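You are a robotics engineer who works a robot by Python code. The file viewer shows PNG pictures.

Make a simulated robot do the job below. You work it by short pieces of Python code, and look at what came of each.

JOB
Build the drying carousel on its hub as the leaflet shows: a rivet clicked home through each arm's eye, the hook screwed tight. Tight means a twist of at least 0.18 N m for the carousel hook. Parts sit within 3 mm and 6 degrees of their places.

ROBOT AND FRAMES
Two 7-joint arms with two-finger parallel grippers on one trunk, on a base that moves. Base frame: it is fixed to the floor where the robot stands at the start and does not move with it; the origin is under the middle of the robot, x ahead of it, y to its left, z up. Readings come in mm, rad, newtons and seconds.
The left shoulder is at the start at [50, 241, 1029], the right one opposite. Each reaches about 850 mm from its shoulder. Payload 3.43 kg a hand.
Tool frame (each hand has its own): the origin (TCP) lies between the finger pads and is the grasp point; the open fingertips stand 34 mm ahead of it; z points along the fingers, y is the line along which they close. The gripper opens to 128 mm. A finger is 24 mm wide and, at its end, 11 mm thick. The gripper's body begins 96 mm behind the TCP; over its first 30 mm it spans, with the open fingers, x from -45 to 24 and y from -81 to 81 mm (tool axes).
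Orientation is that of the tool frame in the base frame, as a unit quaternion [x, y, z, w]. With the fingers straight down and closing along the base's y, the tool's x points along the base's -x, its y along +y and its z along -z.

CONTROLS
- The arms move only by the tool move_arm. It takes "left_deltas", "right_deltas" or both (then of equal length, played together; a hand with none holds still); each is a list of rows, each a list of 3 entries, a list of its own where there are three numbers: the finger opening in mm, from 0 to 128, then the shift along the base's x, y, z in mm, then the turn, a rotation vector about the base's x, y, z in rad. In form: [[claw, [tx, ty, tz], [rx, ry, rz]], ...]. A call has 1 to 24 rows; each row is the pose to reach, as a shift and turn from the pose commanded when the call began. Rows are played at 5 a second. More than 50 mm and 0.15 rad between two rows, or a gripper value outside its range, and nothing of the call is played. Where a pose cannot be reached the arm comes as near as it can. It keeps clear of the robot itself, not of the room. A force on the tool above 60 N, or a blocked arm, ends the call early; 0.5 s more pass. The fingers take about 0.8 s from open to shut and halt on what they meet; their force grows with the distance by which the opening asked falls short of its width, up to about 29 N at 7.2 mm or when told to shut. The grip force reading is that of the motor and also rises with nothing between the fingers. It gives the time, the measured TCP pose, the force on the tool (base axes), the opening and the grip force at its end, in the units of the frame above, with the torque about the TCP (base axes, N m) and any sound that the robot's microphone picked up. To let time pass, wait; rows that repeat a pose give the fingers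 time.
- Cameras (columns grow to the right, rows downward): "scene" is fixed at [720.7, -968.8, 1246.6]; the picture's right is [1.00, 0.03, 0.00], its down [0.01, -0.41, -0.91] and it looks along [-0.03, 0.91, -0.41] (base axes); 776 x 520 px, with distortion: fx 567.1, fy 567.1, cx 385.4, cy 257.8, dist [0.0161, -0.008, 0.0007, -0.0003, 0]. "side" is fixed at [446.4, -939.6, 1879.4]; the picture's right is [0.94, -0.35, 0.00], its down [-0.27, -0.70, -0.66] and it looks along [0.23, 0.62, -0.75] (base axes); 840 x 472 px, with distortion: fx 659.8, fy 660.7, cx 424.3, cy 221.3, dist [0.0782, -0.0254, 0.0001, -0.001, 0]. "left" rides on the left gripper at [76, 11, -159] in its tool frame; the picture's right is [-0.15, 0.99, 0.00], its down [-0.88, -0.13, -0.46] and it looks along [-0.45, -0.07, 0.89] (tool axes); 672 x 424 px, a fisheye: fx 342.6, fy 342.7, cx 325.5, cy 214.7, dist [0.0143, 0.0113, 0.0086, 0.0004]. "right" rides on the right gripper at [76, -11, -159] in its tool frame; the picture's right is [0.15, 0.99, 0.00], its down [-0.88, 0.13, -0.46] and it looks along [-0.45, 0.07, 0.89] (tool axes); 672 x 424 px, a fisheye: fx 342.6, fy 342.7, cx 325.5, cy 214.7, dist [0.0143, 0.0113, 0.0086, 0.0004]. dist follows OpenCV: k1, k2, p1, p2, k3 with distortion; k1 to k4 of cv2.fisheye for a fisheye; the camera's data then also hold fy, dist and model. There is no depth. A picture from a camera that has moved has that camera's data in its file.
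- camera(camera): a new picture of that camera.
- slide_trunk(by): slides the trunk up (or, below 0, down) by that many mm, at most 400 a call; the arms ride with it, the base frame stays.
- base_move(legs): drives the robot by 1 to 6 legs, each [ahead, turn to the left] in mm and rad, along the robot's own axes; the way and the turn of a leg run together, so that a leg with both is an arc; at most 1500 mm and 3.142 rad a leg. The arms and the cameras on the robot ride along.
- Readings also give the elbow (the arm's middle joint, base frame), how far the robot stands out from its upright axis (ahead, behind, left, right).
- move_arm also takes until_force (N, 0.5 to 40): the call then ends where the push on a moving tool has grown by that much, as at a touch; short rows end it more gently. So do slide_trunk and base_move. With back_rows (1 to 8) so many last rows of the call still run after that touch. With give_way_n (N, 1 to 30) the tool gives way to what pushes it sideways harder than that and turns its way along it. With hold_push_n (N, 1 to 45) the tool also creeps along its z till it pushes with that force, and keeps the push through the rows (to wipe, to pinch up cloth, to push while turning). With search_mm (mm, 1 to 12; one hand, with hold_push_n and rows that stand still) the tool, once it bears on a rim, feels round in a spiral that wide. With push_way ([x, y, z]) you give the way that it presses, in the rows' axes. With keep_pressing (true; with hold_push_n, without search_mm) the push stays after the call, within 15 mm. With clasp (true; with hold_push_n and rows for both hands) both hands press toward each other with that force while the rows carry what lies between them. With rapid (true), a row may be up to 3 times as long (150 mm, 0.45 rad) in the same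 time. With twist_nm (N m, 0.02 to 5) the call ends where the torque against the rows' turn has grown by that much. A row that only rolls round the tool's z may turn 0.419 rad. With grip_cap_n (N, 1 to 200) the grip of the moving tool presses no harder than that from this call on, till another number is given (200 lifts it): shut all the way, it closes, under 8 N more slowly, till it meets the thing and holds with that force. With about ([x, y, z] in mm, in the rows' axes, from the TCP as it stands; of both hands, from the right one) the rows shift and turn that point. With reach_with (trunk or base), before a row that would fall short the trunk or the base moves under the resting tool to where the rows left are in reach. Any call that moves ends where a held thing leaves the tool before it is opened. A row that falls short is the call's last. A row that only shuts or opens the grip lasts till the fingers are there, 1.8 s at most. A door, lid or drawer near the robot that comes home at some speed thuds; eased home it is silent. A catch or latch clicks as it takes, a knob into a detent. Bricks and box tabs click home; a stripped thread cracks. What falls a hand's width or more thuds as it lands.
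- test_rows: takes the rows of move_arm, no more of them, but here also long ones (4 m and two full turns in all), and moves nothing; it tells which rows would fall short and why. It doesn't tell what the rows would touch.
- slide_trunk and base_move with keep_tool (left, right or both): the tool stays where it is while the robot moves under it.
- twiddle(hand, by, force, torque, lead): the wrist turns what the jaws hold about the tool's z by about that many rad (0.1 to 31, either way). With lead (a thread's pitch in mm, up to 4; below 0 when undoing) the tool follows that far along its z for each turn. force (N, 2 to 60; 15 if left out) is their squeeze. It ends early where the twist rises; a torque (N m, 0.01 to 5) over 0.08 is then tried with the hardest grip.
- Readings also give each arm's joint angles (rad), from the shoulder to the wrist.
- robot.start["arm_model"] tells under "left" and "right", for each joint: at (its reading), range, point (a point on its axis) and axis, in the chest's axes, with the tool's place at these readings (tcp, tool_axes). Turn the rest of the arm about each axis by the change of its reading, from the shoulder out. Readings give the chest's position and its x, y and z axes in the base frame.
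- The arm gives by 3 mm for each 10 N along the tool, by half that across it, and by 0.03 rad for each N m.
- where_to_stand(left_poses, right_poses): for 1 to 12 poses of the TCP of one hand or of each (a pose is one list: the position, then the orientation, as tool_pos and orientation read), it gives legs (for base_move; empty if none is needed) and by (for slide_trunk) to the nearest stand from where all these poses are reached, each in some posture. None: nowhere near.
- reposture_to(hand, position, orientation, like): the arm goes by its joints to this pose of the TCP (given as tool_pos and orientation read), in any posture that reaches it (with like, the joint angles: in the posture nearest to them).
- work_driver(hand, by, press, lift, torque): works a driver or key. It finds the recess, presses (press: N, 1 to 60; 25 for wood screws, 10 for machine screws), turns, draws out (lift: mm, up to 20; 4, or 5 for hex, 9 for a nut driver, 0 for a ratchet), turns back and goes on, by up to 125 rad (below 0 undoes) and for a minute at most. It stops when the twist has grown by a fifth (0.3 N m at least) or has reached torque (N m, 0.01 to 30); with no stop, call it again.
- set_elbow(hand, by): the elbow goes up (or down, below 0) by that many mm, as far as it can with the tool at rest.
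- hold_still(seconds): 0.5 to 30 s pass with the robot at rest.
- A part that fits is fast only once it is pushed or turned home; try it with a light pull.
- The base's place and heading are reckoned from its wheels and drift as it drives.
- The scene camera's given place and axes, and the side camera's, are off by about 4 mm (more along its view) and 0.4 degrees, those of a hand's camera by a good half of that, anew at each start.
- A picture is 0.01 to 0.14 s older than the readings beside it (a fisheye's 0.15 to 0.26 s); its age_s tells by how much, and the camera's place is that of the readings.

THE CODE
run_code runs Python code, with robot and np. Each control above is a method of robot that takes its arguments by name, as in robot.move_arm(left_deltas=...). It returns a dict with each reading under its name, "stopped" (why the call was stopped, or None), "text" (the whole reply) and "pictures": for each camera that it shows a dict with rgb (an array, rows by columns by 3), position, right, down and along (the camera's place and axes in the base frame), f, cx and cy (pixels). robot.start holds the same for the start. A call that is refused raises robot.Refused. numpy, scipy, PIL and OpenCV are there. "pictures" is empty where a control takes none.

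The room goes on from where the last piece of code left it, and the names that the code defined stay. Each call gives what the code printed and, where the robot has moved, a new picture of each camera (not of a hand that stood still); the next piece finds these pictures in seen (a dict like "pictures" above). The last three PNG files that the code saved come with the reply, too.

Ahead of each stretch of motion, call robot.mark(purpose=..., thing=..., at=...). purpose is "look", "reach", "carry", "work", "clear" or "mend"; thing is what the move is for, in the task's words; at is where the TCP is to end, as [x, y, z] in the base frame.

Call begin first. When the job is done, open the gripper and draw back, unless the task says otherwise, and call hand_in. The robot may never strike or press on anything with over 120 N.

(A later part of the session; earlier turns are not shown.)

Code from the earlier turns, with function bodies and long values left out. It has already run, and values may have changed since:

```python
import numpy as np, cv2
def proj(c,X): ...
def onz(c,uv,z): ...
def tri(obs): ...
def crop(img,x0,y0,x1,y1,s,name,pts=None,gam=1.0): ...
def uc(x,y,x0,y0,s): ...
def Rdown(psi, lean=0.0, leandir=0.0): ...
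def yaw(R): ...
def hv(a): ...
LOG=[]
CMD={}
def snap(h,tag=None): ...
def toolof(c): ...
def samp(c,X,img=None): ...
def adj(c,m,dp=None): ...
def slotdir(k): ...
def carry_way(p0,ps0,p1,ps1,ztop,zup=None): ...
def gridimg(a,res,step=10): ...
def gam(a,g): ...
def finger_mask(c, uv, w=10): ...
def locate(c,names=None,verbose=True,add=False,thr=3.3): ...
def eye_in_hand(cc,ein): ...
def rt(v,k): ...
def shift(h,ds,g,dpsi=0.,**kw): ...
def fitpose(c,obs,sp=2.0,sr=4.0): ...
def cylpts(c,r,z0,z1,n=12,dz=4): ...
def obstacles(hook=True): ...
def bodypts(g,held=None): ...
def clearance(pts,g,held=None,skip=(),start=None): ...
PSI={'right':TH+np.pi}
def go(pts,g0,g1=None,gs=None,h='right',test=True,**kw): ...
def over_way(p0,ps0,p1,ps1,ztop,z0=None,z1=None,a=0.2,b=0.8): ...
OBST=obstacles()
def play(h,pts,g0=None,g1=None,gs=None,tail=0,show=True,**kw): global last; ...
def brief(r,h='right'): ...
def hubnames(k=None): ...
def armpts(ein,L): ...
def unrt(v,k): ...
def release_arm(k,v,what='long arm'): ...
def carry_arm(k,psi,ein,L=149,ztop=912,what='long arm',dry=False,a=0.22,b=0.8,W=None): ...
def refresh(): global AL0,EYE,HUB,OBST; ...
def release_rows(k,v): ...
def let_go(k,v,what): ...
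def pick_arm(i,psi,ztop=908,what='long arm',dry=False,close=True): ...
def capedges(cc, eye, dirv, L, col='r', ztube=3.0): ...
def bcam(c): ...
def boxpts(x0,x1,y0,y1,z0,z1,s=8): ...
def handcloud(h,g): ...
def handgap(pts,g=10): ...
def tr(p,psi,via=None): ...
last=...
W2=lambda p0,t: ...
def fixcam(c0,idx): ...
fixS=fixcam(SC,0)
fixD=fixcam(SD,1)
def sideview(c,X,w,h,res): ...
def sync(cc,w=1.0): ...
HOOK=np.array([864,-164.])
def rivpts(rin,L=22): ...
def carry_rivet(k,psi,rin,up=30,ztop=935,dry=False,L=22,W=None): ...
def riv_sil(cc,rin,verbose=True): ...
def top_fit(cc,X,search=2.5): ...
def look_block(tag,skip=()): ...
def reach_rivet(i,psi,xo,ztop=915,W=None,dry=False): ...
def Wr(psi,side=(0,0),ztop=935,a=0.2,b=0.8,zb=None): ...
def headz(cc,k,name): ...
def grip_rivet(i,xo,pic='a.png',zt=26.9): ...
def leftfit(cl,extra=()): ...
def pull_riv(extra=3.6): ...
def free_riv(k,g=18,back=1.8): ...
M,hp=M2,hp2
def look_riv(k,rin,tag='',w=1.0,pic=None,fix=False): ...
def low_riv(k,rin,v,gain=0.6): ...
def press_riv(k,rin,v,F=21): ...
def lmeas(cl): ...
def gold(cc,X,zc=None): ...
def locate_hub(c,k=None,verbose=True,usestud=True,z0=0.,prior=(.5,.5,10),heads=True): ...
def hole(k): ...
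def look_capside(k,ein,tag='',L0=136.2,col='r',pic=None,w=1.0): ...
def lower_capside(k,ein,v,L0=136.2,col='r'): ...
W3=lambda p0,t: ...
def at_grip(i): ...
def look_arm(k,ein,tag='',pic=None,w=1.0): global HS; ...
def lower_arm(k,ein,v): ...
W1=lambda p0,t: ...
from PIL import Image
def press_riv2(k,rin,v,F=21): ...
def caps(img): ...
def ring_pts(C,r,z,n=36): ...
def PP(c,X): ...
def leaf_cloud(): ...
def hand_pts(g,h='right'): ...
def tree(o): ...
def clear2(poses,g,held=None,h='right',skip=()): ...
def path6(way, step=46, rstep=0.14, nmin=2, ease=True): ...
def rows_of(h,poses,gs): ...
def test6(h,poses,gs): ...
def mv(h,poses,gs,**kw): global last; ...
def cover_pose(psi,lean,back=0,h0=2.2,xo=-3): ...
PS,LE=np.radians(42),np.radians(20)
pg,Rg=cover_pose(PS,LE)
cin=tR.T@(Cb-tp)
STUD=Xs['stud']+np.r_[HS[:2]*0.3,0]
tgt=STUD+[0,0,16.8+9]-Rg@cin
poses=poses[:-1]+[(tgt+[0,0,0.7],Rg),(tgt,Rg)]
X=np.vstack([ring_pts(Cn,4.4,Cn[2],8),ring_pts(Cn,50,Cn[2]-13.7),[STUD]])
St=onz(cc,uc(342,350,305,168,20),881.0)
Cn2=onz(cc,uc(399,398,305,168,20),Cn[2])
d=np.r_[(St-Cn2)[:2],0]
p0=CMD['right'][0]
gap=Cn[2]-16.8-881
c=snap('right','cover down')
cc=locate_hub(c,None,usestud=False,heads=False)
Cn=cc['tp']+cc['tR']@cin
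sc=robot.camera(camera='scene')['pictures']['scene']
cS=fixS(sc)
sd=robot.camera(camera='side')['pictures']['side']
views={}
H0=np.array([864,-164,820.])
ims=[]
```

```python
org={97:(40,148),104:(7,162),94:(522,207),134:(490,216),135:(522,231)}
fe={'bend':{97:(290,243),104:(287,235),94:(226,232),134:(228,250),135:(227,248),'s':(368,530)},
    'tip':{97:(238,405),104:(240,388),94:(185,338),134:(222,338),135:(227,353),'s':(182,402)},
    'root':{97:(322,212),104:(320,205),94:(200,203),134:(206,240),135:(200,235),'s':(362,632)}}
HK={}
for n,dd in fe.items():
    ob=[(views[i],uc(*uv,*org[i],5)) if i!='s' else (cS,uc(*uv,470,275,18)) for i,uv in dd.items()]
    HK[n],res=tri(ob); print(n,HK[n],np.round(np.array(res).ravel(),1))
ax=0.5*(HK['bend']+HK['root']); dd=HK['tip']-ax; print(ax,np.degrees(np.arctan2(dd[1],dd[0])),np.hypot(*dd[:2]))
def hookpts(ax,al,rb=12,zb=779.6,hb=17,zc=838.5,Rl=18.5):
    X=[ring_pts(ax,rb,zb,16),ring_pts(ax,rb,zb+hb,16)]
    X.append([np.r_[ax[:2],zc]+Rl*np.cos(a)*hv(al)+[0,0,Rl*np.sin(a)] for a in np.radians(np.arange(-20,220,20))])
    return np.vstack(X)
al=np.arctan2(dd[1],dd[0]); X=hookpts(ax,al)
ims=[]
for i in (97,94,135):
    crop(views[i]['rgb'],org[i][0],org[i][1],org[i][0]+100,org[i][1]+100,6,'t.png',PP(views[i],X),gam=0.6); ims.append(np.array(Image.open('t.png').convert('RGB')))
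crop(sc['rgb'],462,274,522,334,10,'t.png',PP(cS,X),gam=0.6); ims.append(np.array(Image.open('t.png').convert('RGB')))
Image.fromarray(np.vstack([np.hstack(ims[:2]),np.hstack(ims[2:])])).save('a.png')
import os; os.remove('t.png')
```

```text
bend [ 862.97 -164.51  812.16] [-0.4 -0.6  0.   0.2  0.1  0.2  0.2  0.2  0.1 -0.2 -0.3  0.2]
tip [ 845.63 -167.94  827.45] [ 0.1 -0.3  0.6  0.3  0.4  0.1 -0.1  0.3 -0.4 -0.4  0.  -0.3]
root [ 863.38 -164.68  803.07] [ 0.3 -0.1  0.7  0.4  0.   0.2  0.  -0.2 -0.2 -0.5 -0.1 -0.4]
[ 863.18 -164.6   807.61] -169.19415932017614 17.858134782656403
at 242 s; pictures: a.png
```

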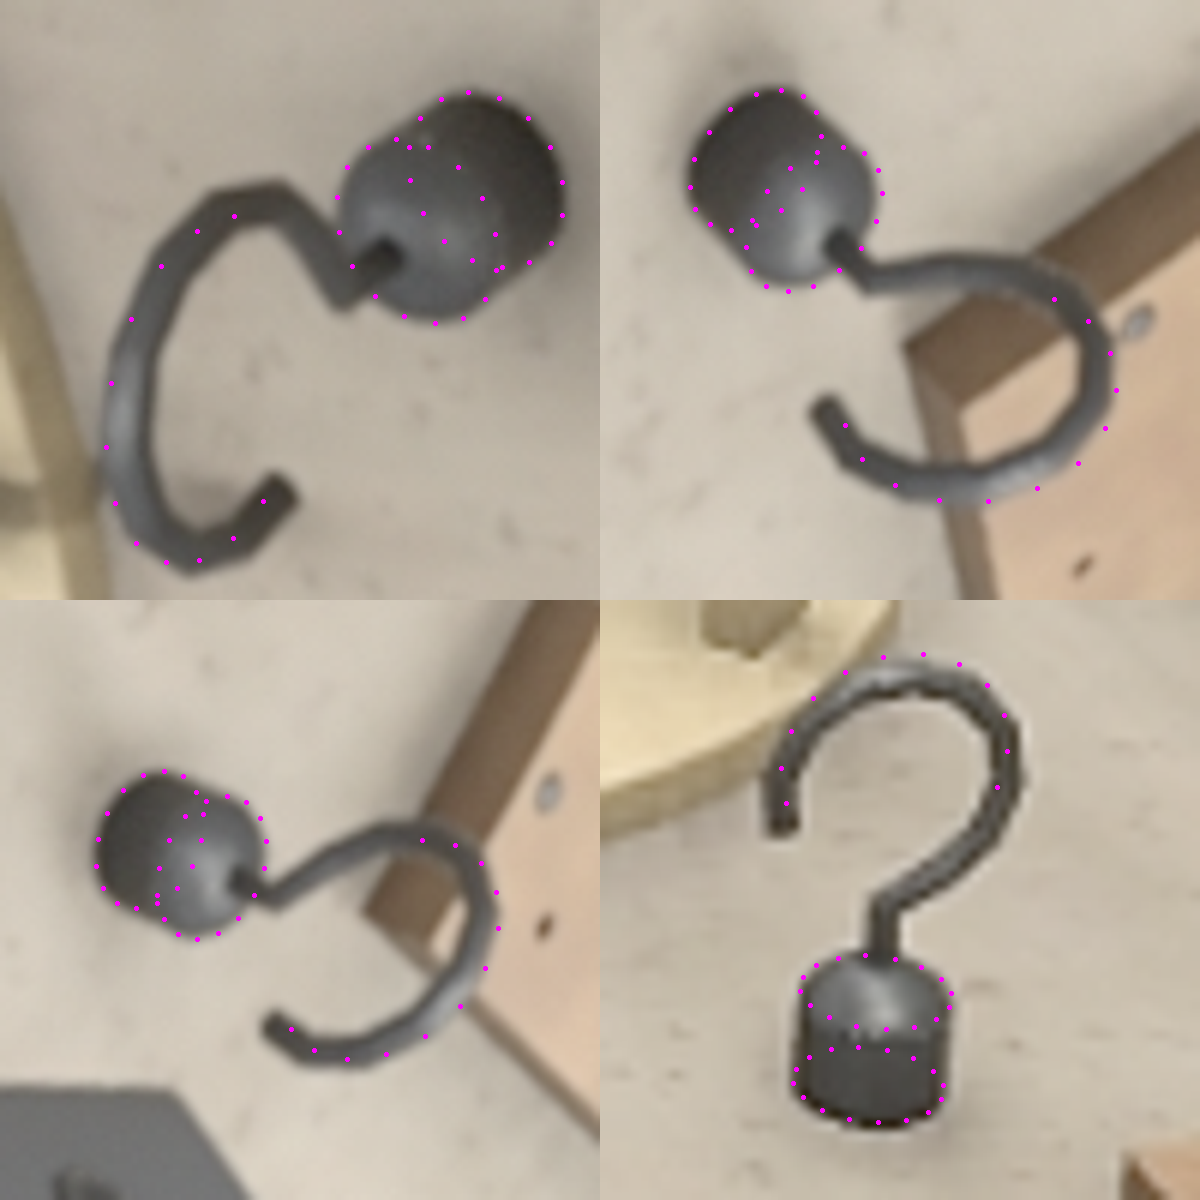

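```python
HAX=np.array([863.2,-164.6,779.6]); HAL=np.radians(190.8)
cl=snap('left','ring view'); ccl=adj(cl,M['left']); print(toolof(cl)[0], CMD['left'][0], np.degrees(yaw(CMD['left'][1])), last['left_joint angles'])
R0=np.array([500,275,790.])
V={'l':ccl,'r':views[134],'s':cS}
for i,k in ((84,1),(109,1)): V['r%d'%i]=locate_hub(LOG[i],k,verbose=False)
ims=[];org2={}
for n,cv in V.items():
    u=np.ravel(proj(cv,R0)); x0,y0=max(0,int(u[0])-20),int(u[1])-20; org2[n]=(x0,y0)
    crop(cv['rgb'],x0,y0,x0+40,y0+40,12,'t.png',None); ims.append(np.array(Image.open('t.png').convert('RGB')))
while len(ims)%3: ims.append(np.zeros_like(ims[0]))
Image.fromarray(np.vstack([np.hstack(ims[i:i+3]) for i in range(0,len(ims),3)])).save('a.png'); os.remove('t.png'); print(org2)
```

```text
[558.44 346.35 931.54] [559.23 346.38 930.68] -158.56490097501867 [1.585, 1.477, -1.443, 2.143, -1.492, 1.686, -2.456]
{'l': (237, 39), 'r': (6, 153), 's': (287, 200), 'r84': (619, 189), 'r109': (0, 66)}
at 242 s; pictures: a.png
```

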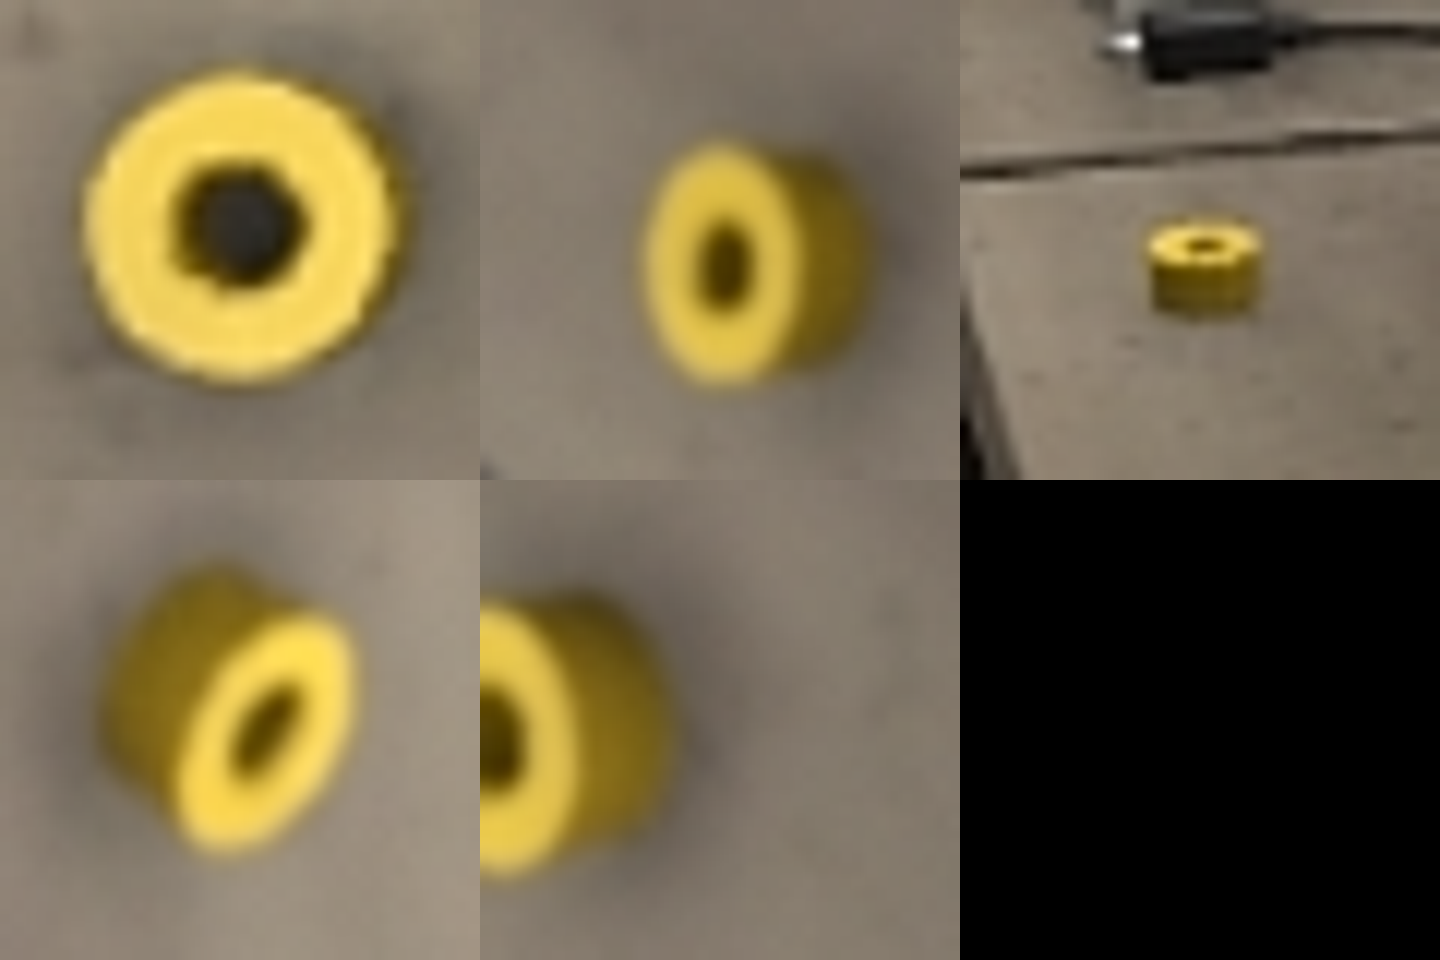

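```python
ob=[(V['r'],uc(724-480,265,*org2['r'],12)),(V['s'],uc(1204-960,246,*org2['s'],12)),(V['r84'],uc(267,732-480,*org2['r84'],12)),(V['r109'],uc(496-480,740-480,*org2['r109'],12))]
RING,res=tri(ob); print(RING,np.round(np.array(res).ravel(),2))
print('left sees',onz(ccl,uc(240,227,*org2['l'],12),RING[2]))
X=np.vstack([ring_pts(RING,11,RING[2],16),ring_pts(RING,11,779.6,16),ring_pts(RING,4.5,RING[2],8)])
ims=[]
for n in ('l','r','r84'):
    crop(V[n]['rgb'],*org2[n],org2[n][0]+40,org2[n][1]+40,12,'t.png',PP(V[n],X)); ims.append(np.array(Image.open('t.png').convert('RGB')))
Image.fromarray(np.hstack(ims)).save('a.png'); os.remove('t.png')
def ring_pose(psi,lean,back=0,h0=1.8,xo=-3):
    R=Rdown(psi,lean,psi); T=np.array([xo,0,34.])
    p=np.array([RING[0],RING[1],779.6+h0+(12+xo)*np.sin(lean)])-R@T
    return p-back*R[:,2],R
for ps,le in ((-158,0),(-158,10),(-158,18),(-140,18)):
    p,R=ring_pose(np.radians(ps),np.radians(le))
    p2=p+(np.r_[St[:2],RING[2]+112]-RING)
    print(ps,le,p.round(1),test6('left',[(p,R),(p+[0,0,90],R),(p2,R),(p2-[0,0,37],R)],30)[:400].replace('\n',' | '))
print([ (j['range']) for j in robot.start['arm_model']['left']['joints']] if 'joints' in robot.start['arm_model']['left'] else robot.start['arm_model']['left'])
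```

```text
[499.31 274.77 791.13] [ 0.02 -0.08  0.    0.01 -0.29 -0.11 -0.37  0.18]
left sees [498.59 273.8  791.13]
-158 0 [496.5 273.6 815.4] left hand would fall short: row 3, 4 (row 3: the arm would meet the other arm; short by 77.0 mm and 0.0 rad; the last pose is in reach with the trunk moved by -100.0 mm; with reach_with the robot looks for a place from which the rows are in reach)
-158 10 [502.  275.9 817. ] left hand would fall short: row 4 (row 4: the arm would meet the other arm; short by 24.0 mm and 0.0 rad; the last pose is in reach with the trunk moved by -50.0 mm; with reach_with the robot looks for a place from which the rows are in reach)
-158 18 [506.4 277.6 817.4] every row is in reach
-140 18 [505.2 279.7 817.4] every row is in reach
{'at': [2.03069, 0.17488, -1.31895, 1.23569, -1.21545, 2.00992, -1.94185], 'range': [[-1.15192, 2.96706], [-0.40143, 2.56563], [-2.56563, 2.56563], [0.03491, 2.51327], [-2.86234, 2.86234], [-2.00713, 2.00713], [-3.00197, 3.00197]], 'point': [[50.0, 176.8, 0.0], [50.0, 241.2, 0.0], [132.1, 257.3, 40.7], [324.4, 276.0, 141.5], [372.3, 204.6, 188.6], [439.2, 32.5, 275.4], [439.2, 32.5, 220.4]], 'axis': [[0.0, -1.0, 0.0], [-0.4439, 0.0, 0.8961], [-0.8824, -0.1739, -0.4372], [0.4688, -0.2454, -0.8486], [-0.3283, 0.8434, -0.4253], [0.9319, 0.3627, 0.0], [0.0, 0.0001, 1.0]], 'slides': [False, False, False, False, False, False, False], 'tcp': [439.2, 32.5, 39.4], 'tool_axes': [[-1.0, -0.0001, 0.0], [-0.0001, 1.0, -0.0001], [0.0, -0.0001, -1.0]]}
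at 242 s; pictures: scene, side, a.png
```

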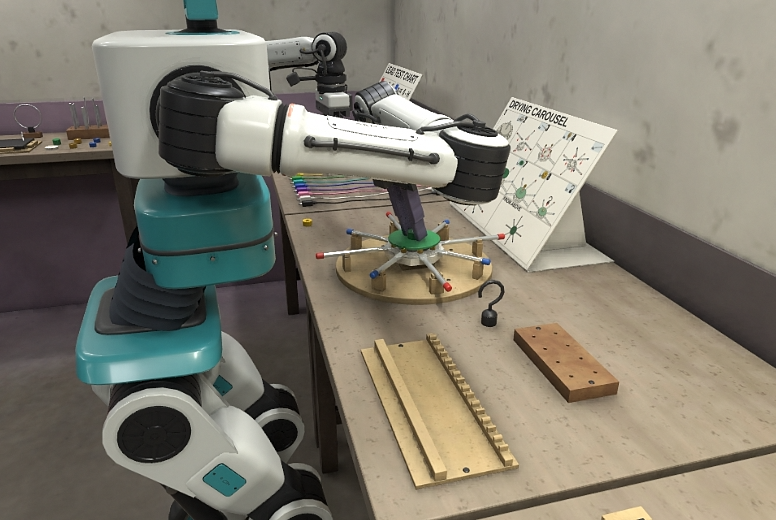

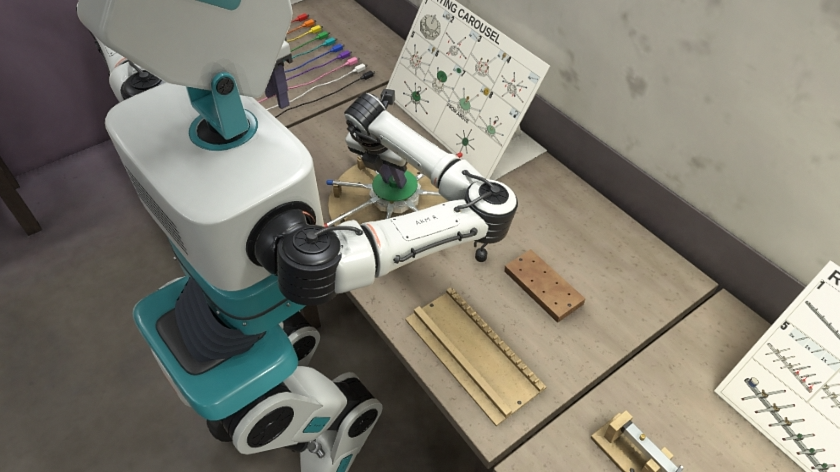

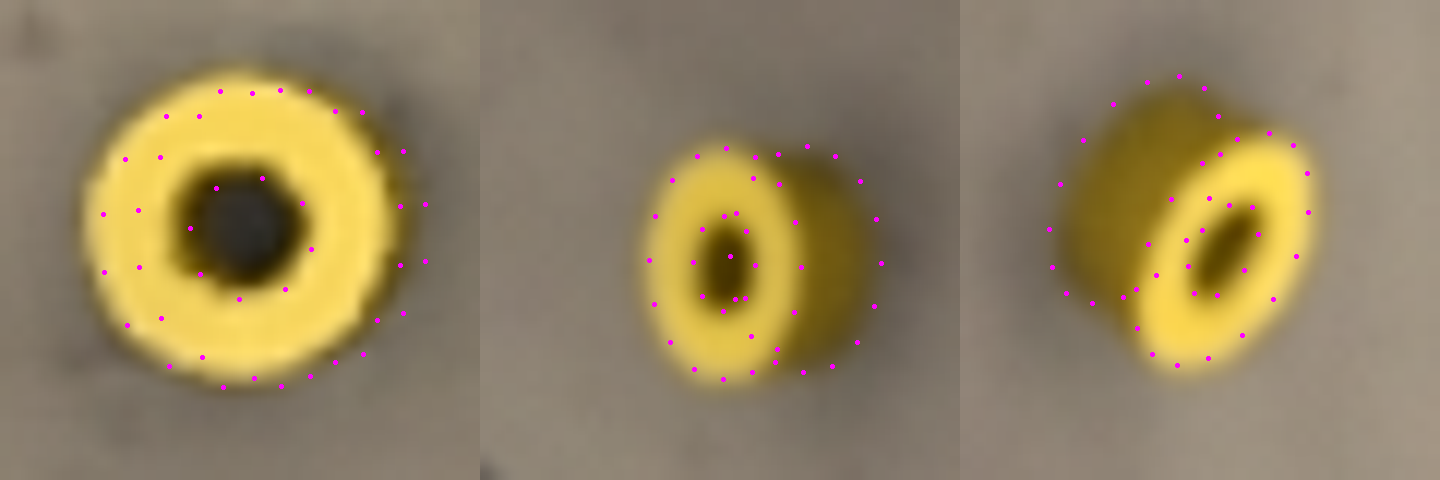

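```python
p0=CMD['right'][0].copy(); a0=PSI['right']; print(p0,np.degrees(a0))
HG=np.r_[HAX[:2],779.6+3.0+34]; hp=HG+[0,0,32]
up=p0-22*Rg[:,2]
rel=[(p0,Rg),(p0-8*Rg[:,2],Rg),(up+[0,0,8],Rg),(up+[0,0,28],Rg)]
p1=rel[-1][0]
way=[[*p1,a0,LE],[765,-10,938,a0+0.75,0.24],[825,-110,925,HAL-0.6,0.06],[*(hp+[-4,7,56]),HAL-0.06,0.005],[*(hp+[0,0,30]),HAL,0],[*hp,HAL,0]]
poses=path6(way,step=46,rstep=0.19); poses=poses[:-1]+[(hp+[0,0,0.8],Rdown(HAL)),(hp,Rdown(HAL))]
hk=np.vstack([hookpts(HAX,HAL,zc=835,Rl=21.3),ring_pts(HAX,6,802,8)])
OBST['hook']=hk
OBST['cover']=np.vstack([ring_pts(St,r_,841.3,24) for r_ in (20,35,50)]+[ring_pts(St,13,855,12),ring_pts(St,7,855,12)])
for p,R in rel+poses: print(p.round(0),round(np.degrees(yaw(R))),round(np.degrees(np.arccos(-R[2,2]))))
print(len(poses),clear2(rel+poses,44),test6('right',rel+poses,44))
```

```text
[737.    40.71 879.03] 42.00000000000001
[737.  41. 879.] 42 20
[735.  39. 887.] 42 20
[731.  36. 908.] 42 20
[731.  36. 928.] 42 20
[736.  30. 930.] 48 19
[744.  19. 933.] 58 18
[752.   8. 936.] 69 16
[761.  -3. 938.] 79 15
[769. -16. 938.] 90 13
[777. -30. 937.] 101 11
[786. -44. 936.] 111 10
[794. -59. 934.] 122 8
[803. -74. 932.] 132 7
[812. -90. 929.] 143 5
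[ 822. -105.  926.] 153 4
[ 833. -121.  922.] 164 3
[ 844. -137.  918.] 174 2
[ 857. -154.  909.] -175 0
[ 863. -165.  871.] -169 0
[ 863. -165.  849.] -169 0
[ 863. -165.  849.] -169 0
17 {'stud': (17, 3), 'boss': (4, 0), 'hubrim': (16, 0), 'cover': (3, 0), 'hook': (15, 18), 'block': (28, 20)} every row is in reach
at 242 s; pictures: scene, side
```

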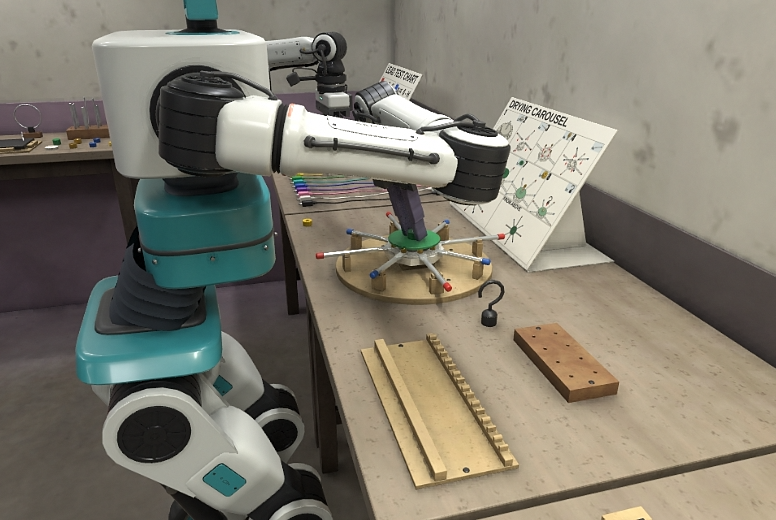

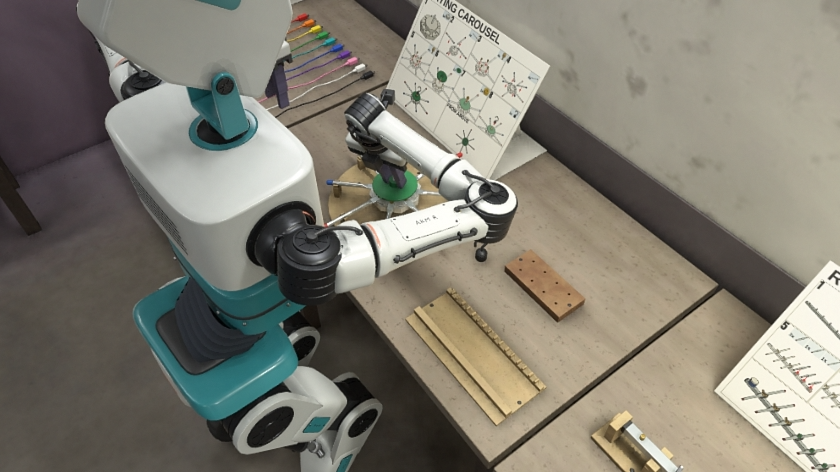

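```python
robot.mark(purpose="clear",thing="cover",at=rel[-1][0].tolist())
r=mv('right',rel,44)
c=snap('right','rel cover'); cc=locate_hub(c,None,usestud=False,heads=False)
crop(c['rgb'],245,90,405,250,6,'b.png',PP(cc,np.vstack([ring_pts(St,50,841.3,24),ring_pts(St,13,855,12),[St]])))
way=[[*p1,a0,LE],[765,-10,938,a0+0.75,0.24],[825,-110,927,HAL-0.55,0.06],[*(hp+[-3,5,60]),HAL-0.04,0.003],[*(hp+[0,0,36]),HAL,0],[*hp,HAL,0]]
poses=path6(way,step=36,rstep=0.19); poses=poses[:-1]+[(hp+[0,0,0.8],Rdown(HAL)),(hp,Rdown(HAL))]
print([p.round(0) for p,R in poses[-6:]],len(poses),clear2(poses,48),test6('right',poses,48))
robot.mark(purpose="reach",thing="hook",at=HG.tolist())
r=mv('right',poses,48,rapid=True)
c=snap('right','over hook'); cc=locate(c,['j0','j1','j2','j3','rscr0','ascr0','ascr1'])
X=hookpts(HAX,HAL,zc=835,Rl=18.8,hb=16)
crop(c['rgb'],265,110,385,270,6,'a.png',PP(cc,X),gam=0.6)
```

```text
t 244.0 r [732.6  34.8 927.3] yaw 41.9 z [0.253, 0.227] F [0.0, -0.4, -0.2] T [0.03, -0.04, 0.04] w 44.5 gf 0.2 q [1.48, 0.26, -1.41, 2.01, -1.94, 1.66, 1.33] chz 1127.4
locate [ 0.13  1.09 -0.07  0.19 -0.    0.26] hub shift [ 0.67  0.01 -0.98] tp [731.87  35.11 927.66] j0:0.1 j1:0.1 j2:0.2 j3:0.1
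[array([ 838., -129.,  923.]), array([ 851., -146.,  918.]), array([ 862., -163.,  900.]), array([ 863., -165.,  866.]), array([ 863., -165.,  849.]), array([ 863., -165.,  849.])] 18 {'stud': (22, 1), 'cover': (40, 0), 'hook': (22, 17), 'block': (26, 17)} every row is in reach
t 248.0 r [ 864.8 -163.6  848.8] yaw -169.0 z [0.0, 0.0] F [0.4, 0.0, -0.8] T [-0.01, 0.01, -0.02] w 48.5 gf 0.1 q [1.34, 0.81, -1.42, 1.83, -1.73, 1.59, -1.97] chz 1132.9
locate dp [-0.8  -0.24 -0.23 -0.04  0.03  0.1 ] tp [ 862.63 -163.92  848.39] yaw -169.13 j1:0.1
at 248 s; pictures: scene, right, side, b.png, a.png
```

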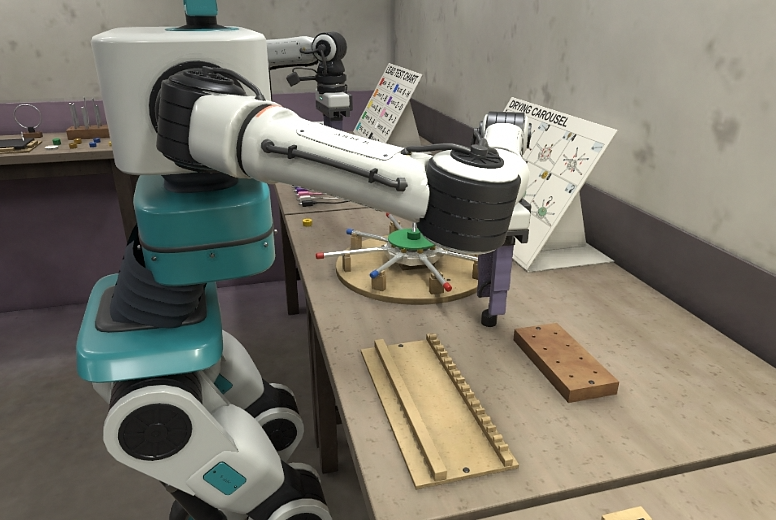

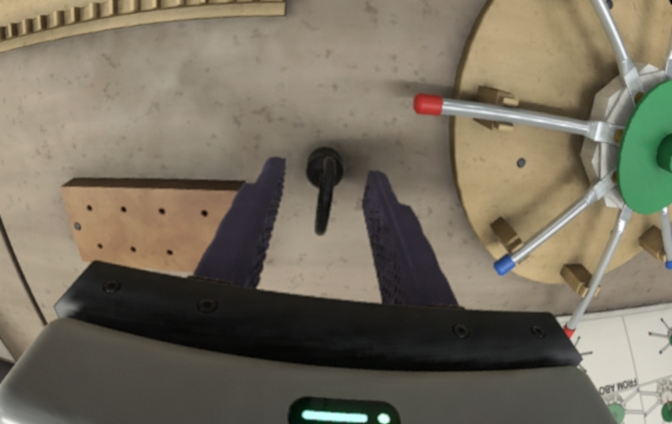

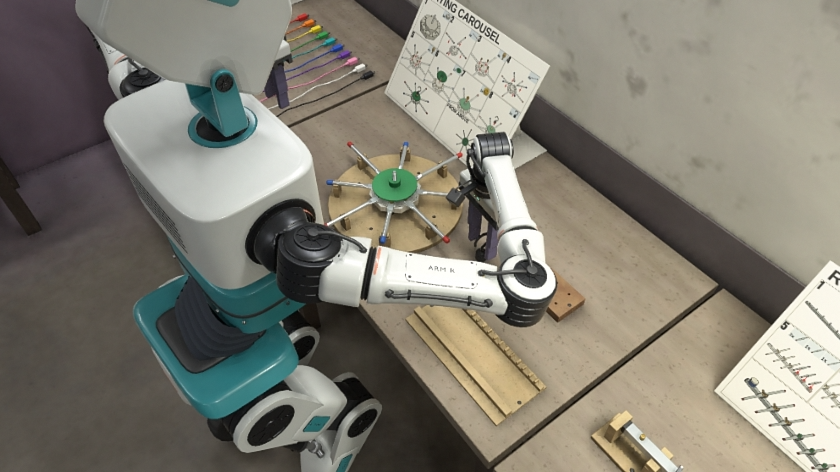

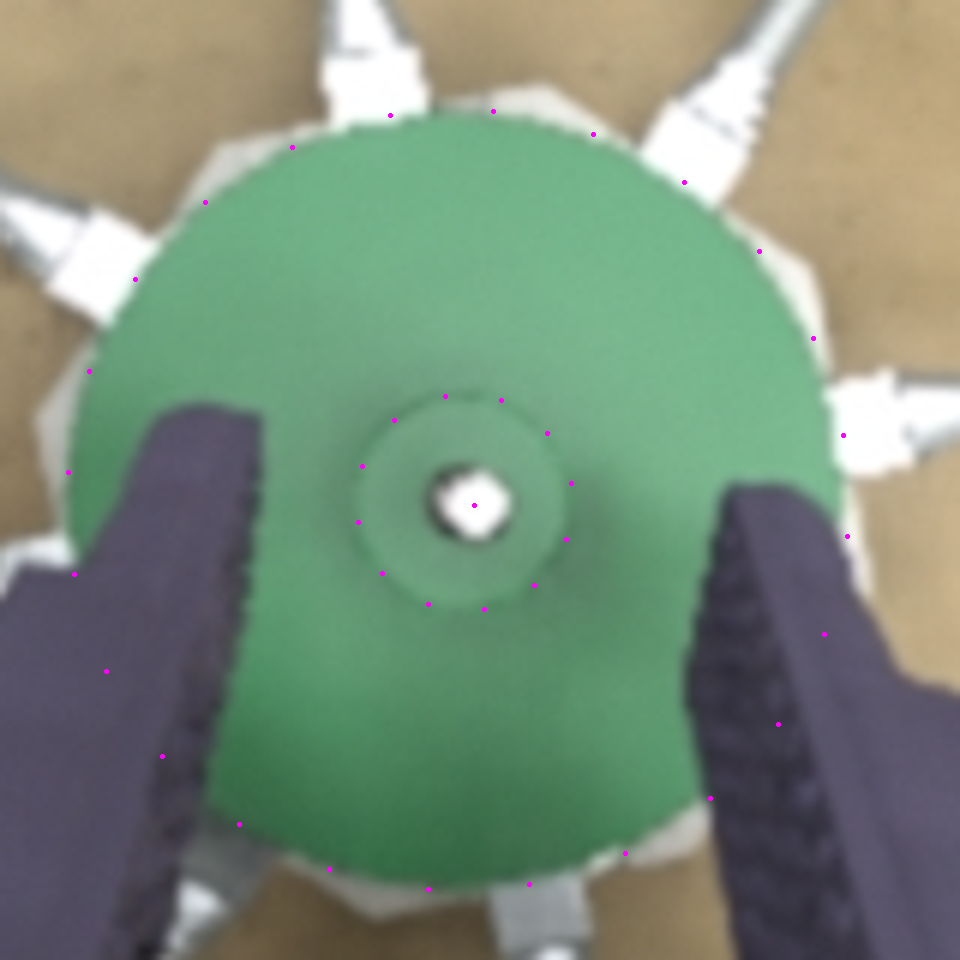

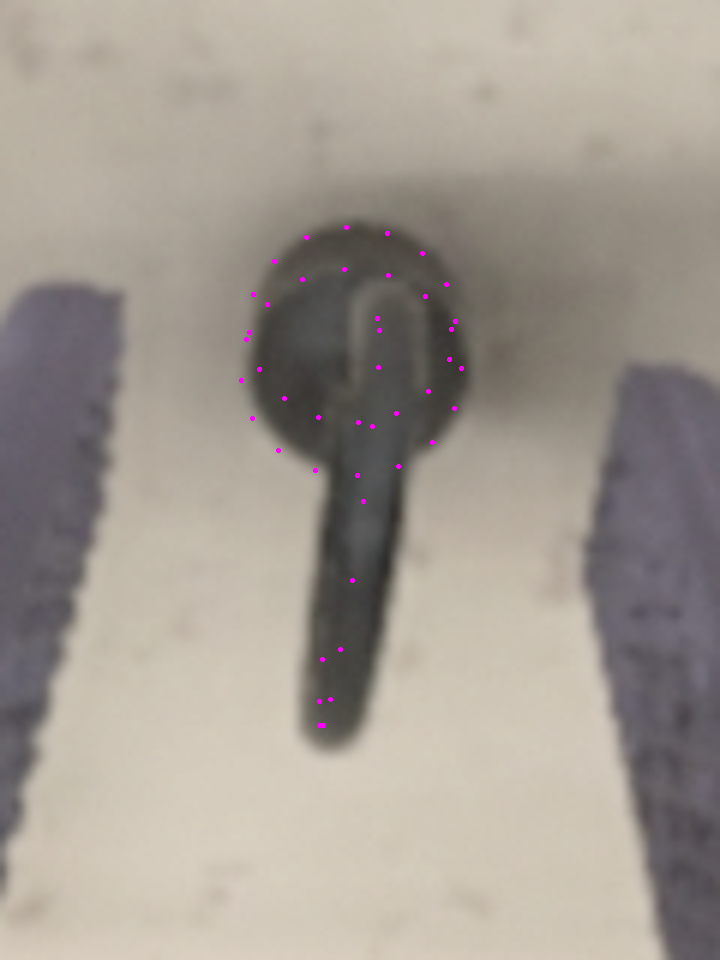

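```python
from scipy.ndimage import map_coordinates
from scipy.spatial import ConvexHull
from scipy.optimize import least_squares
def nut_fit(cc,ax,zb,hb=16,r0=12,excl=((55,125),),fixr=False,pic=None):
    g=cc['rgb'].astype(float).mean(2)
    cen=np.ravel(proj(cc,np.r_[ax[:2],zb+hb/2]))
    def outline(p):
        U=PP(cc,np.vstack([ring_pts(p[:2],p[2],zb,72),ring_pts(p[:2],p[2],zb+hb,72)])); U=U[ConvexHull(U).vertices]-cen
        a=np.arctan2(U[:,1],U[:,0]); o=np.argsort(a); return a[o],np.hypot(*U[o].T)
    a0_,r0_=outline(np.r_[ax[:2],r0]); A=[];Rr=[]
    for ad in range(-180,180,5):
        if any(lo<=ad<=hi for lo,hi in excl): continue
        a=np.radians(ad); rp=np.interp(a,a0_,r0_,period=2*np.pi); rr=np.arange(rp-4,rp+4,0.1)
        v_=map_coordinates(g,[cen[1]+rr*np.sin(a),cen[0]+rr*np.cos(a)],order=3)
        dv=np.gradient(v_); j=dv.argmax()
        if dv[j]>0.6 and 3<j<len(rr)-4: A.append(a); Rr.append(rr[j])
    A=np.array(A);Rr=np.array(Rr)
    def f(p):
        aa,rr=outline(p); return np.r_[np.interp(A,aa,rr,period=2*np.pi)-Rr,(p[2]-r0)*(30 if fixr else 0.01)]
    s=least_squares(f,np.r_[ax[:2],r0],loss='soft_l1',f_scale=0.3,diff_step=1e-5)
    if pic: crop(cc['rgb'],int(cen[0])-35,int(cen[1])-35,int(cen[0])+35,int(cen[1])+35,12,pic,np.c_[cen[0]+Rr*np.cos(A),cen[1]+Rr*np.sin(A)],gam=0.6)
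    return s.x,len(A),np.sqrt(np.mean(s.fun**2))
pf,n,rms=nut_fit(cc,HAX,779.6,pic='a.png'); print(pf,n,rms)
print('in tool',cc['tR'].T@(np.r_[pf[:2],779.6]-cc['tp']), CMD['right'][0], cc['tp'])
```

```text
[ 862.44 -164.01   12.07] 57 0.6511709541991091
in tool [ 0.31 -0.02 68.79] [ 863.2 -164.6  848.6] [ 862.63 -163.92  848.39]
at 248 s; pictures: a.png
```

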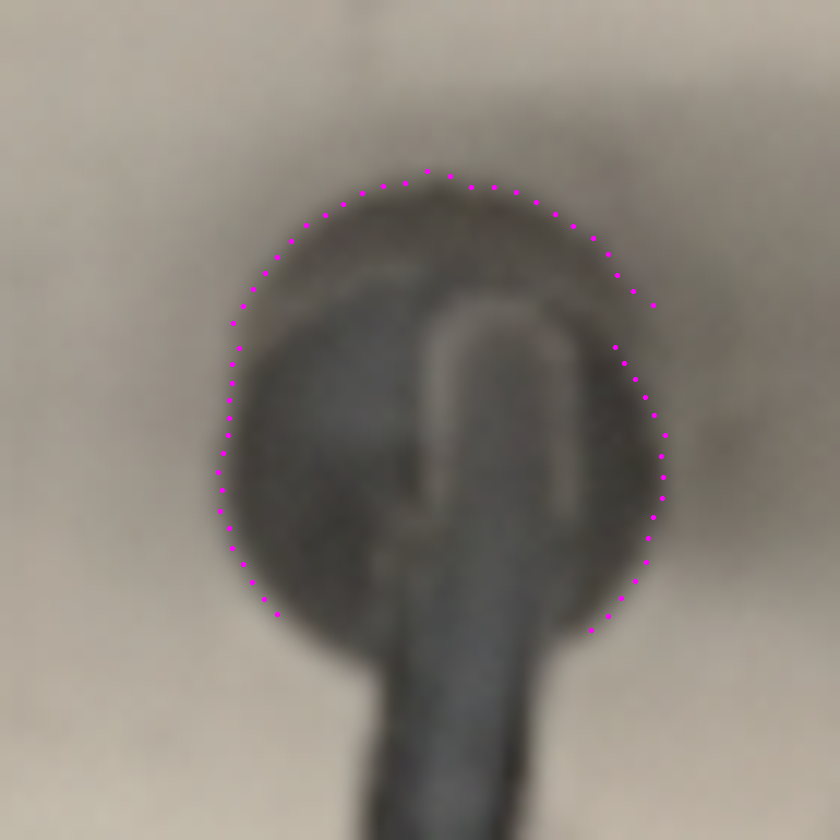

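```python
CMD['right']=(0.5*(cc['tp']+np.r_[cc['tp'][:2],848.7]),CMD['right'][1])
p0=CMD['right'][0]; Rh=Rdown(HAL); tg=np.r_[pf[:2],816.4]; d=tg-p0
r=mv('right',[(p0+d*f,Rh) for f in (0.5,0.88,1,1)],[48,40,40,0])
c=snap('right','grip hook'); cc=locate(c,['j0','j1','j2','j3','rscr0','ascr0','ascr1'])
pf2,n,rms=nut_fit(cc,pf,779.6,pic='a.png',excl=((-25,205),(-180,-160)),fixr=True); print(pf2,n,rms)
print('in tool',cc['tR'].T@(np.r_[pf2[:2],779.6]-cc['tp']),'by first fit',cc['tR'].T@(np.r_[pf[:2],779.6]-cc['tp']))
```

```text
t 249.5 r [ 864.  -165.3  816.2] yaw -169.0 z [0.002, 0.0] F [-0.1, 0.7, 0.4] T [-0.01, 0.03, 0.0] w 24.0 gf 28.8 q [1.28, 0.8, -1.45, 1.81, -1.79, 1.53, -1.98] chz 1132.9
locate dp [-0.27  0.13  0.73 -0.08 -0.06  0.29] tp [ 862.74 -165.13  816.84] yaw -169.20 j1:0.3 rscr0:0.3
[ 862.67 -165.15   12.  ] 18 1.1622085303072949
in tool [ 0.09 -0.01 37.24] by first fit [ 0.1   1.16 37.24]
at 250 s; pictures: scene, right, side, a.png
```

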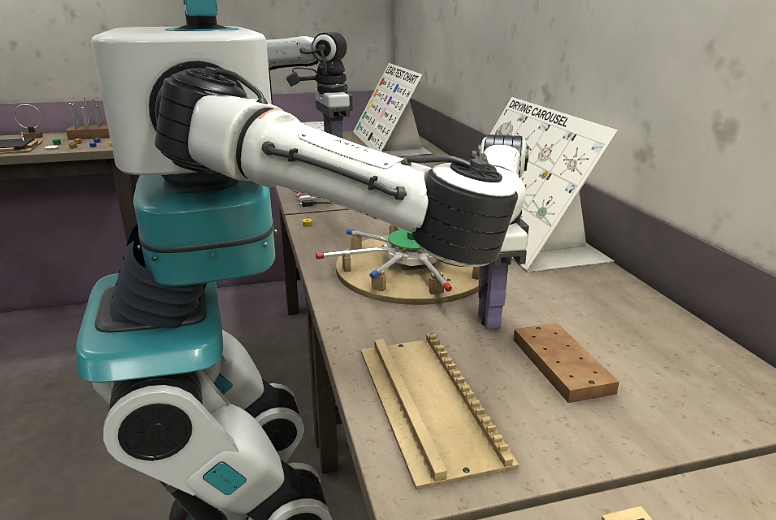

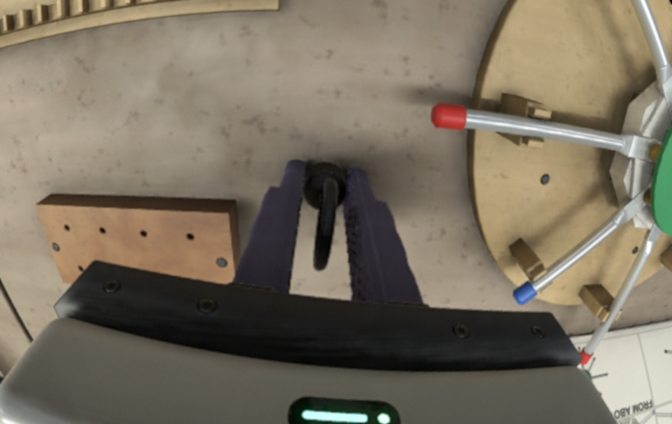

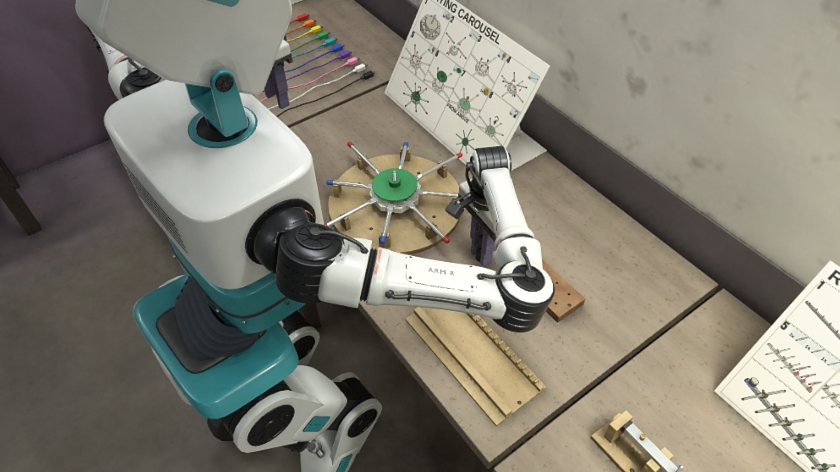

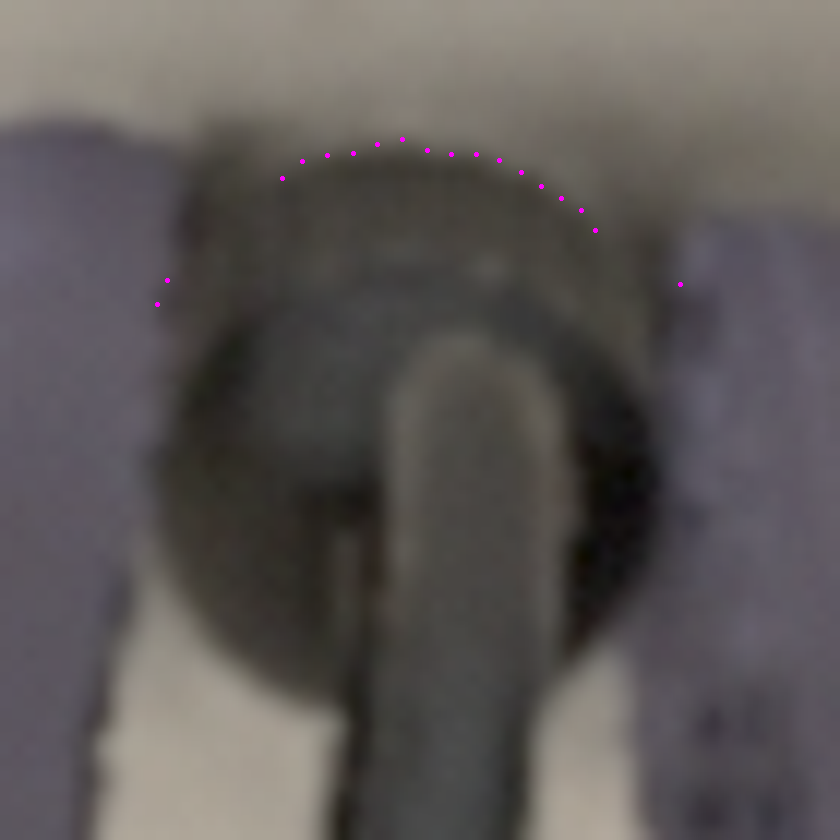

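```python
CMD['right']=(cc['tp'].copy(),CMD['right'][1]); hin=np.array([0.1,0,37.1]); c_hookgrip=c
def ring_pose(psi,lean,back=0,h0=1.6,xo=-3):
    R=Rdown(psi,lean,psi); T=np.array([xo,0,34.])
    p=np.array([RL_[0],RL_[1],780.9+h0+(12+xo)*np.sin(lean)])-R@T
    return p-back*R[:,2],R
RL_=0.5*(RING+np.array([498.6,273.8,791.1]))
PL,LL=np.radians(-150),np.radians(18)
pgl,Rl=ring_pose(PL,LL); ppl,_=ring_pose(PL,LL,back=26)
p0=CMD['left'][0]; a0=yaw(CMD['left'][1]); PSI['left']=a0
way=[[*p0,a0,0],[*(ppl-26*Rl[:,2]+[5,9,0]),PL-0.02,LL-0.05],[*ppl,PL,LL]]
poses=path6(way,step=36,rstep=0.12); poses=poses[:-1]+[(ppl-0.8*Rl[:,2],Rl),(ppl,Rl)]
for p,R in poses: print(p.round(0),round(np.degrees(yaw(R))),round(np.degrees(np.arccos(-R[2,2]))))
t=test6('left',poses,40); print(t)
if 'every row' in t:
    robot.mark(purpose="reach",thing="ring",at=pgl.tolist())
    r=mv('left',poses,40)
    c=snap('left','over ring'); cc=adj(c,M['left']); print(toolof(c)[0],CMD['left'][0])
    X=np.vstack([ring_pts(RING,11.2,RING[2],16),ring_pts(RING,4.5,RING[2],8)])
    u=np.ravel(proj(cc,RING)); x0,y0=int(u[0])-40,int(u[1])-40; print(x0,y0)
    crop(c['rgb'],x0,y0,x0+80,y0+80,10,'a.png',PP(cc,X))
```

```text
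[554. 337. 922.] -157 3
[543. 320. 903.] -154 8
[531. 303. 880.] -152 13
[519. 288. 856.] -150 17
[513. 282. 844.] -150 18
[513. 282. 843.] -150 18
every row is in reach
t 251.2 l [510.6 283.8 844.1] yaw -150.2 z [-0.268, -0.153] F [0.7, 1.0, -0.8] T [-0.02, -0.03, 0.03] w 39.6 gf 0.1 q [1.37, 1.38, -1.58, 2.15, -1.46, 1.61, -2.21] chz 1132.9
[511.79 283.33 843.29] [512.54 282.13 843.27]
280 134
at 251 s; pictures: scene, left, side, a.png
```

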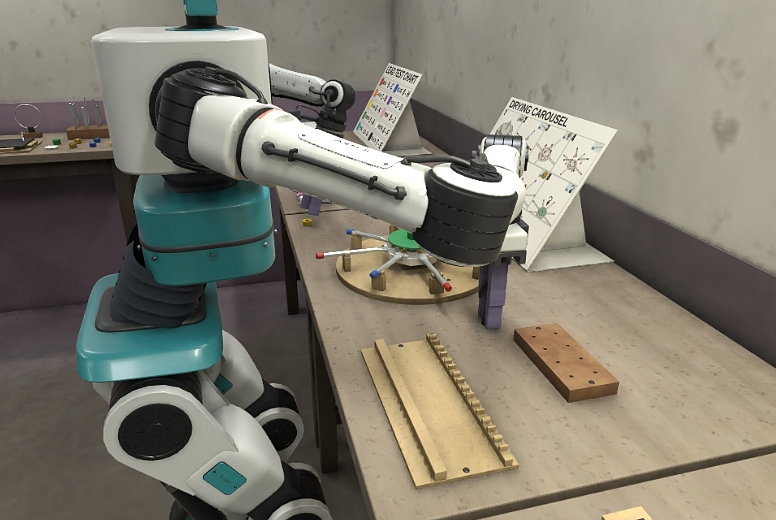

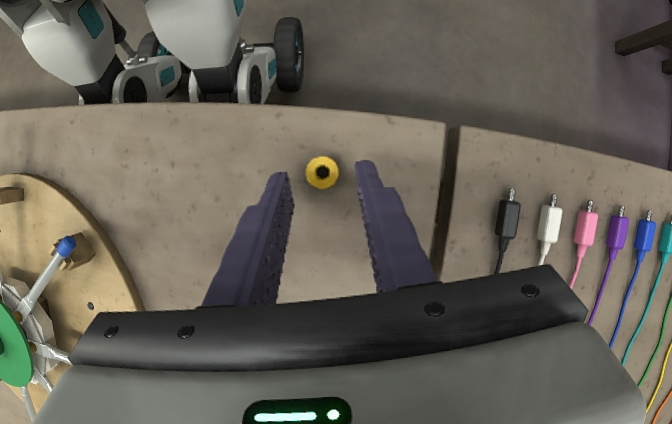

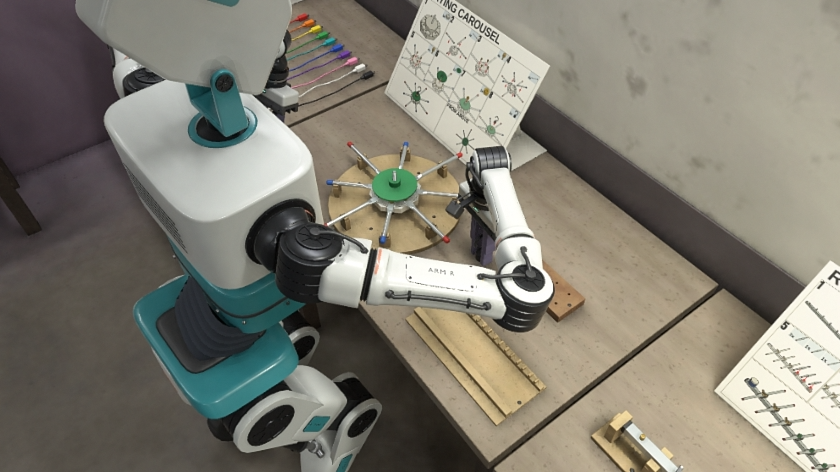

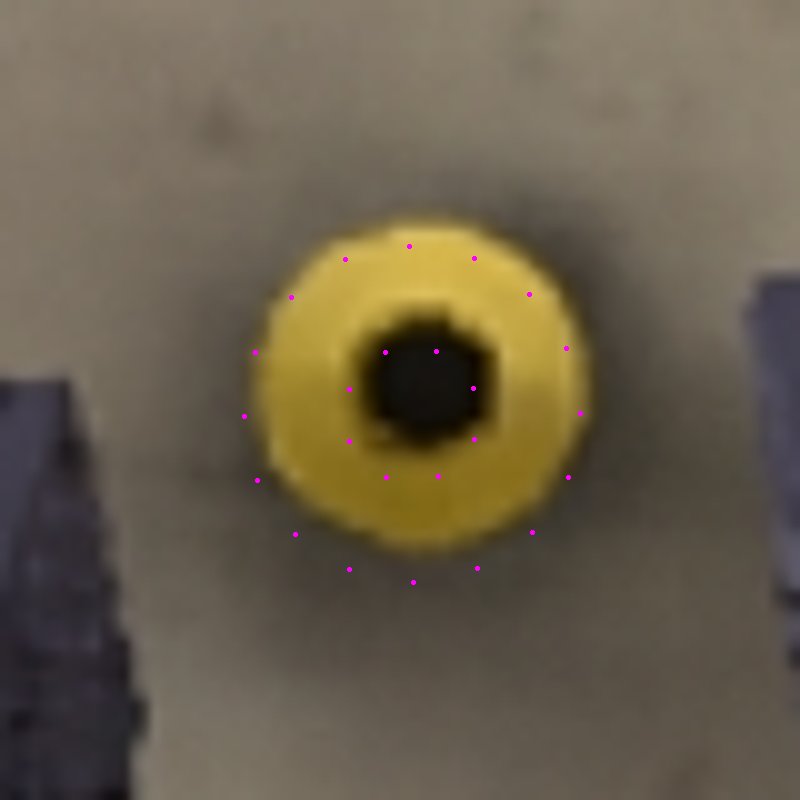

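```python
Rs=onz(cc,uc(423,382,280,134,10),RING[2]); print(Rs)
RL_=0.5*(RL_+Rs)
pgl,Rl=ring_pose(PL,LL)
CMD['left']=(0.5*(CMD['left'][0]+toolof(c)[0]),CMD['left'][1])
p0=CMD['left'][0]; d=pgl-p0
r=mv('left',[(p0+d*f,Rl) for f in (0.5,0.85,1,1)],[40,36,36,0])
c=snap('left','grip ring'); cc=adj(c,M['left']); print(toolof(c)[0],CMD['left'][0])
X=np.vstack([ring_pts(RL_,11.2,RING[2],16),ring_pts(RL_,4.5,RING[2],8)])
u=np.ravel(proj(cc,RL_)); x0,y0=int(u[0])-40,int(u[1])-40; print(x0,y0)
crop(c['rgb'],x0,y0,x0+80,y0+80,10,'a.png',PP(cc,X))
crop(robot.camera(camera='scene')['pictures']['scene']['rgb'],287,195,337,235,18,'b.png',None)
```

```text
[497.02 274.66 791.13]
t 252.8 l [503.8 276.9 818.3] yaw -150.2 z [-0.27, -0.154] F [0.4, 0.5, 0.9] T [0.0, -0.03, 0.03] w 20.3 gf 29.0 q [1.31, 1.38, -1.61, 2.17, -1.52, 1.54, -2.2] chz 1132.9
[504.28 276.46 818.6 ] [504.62 278.3  818.54]
284 150
at 253 s; pictures: scene, left, side, a.png, b.png
```

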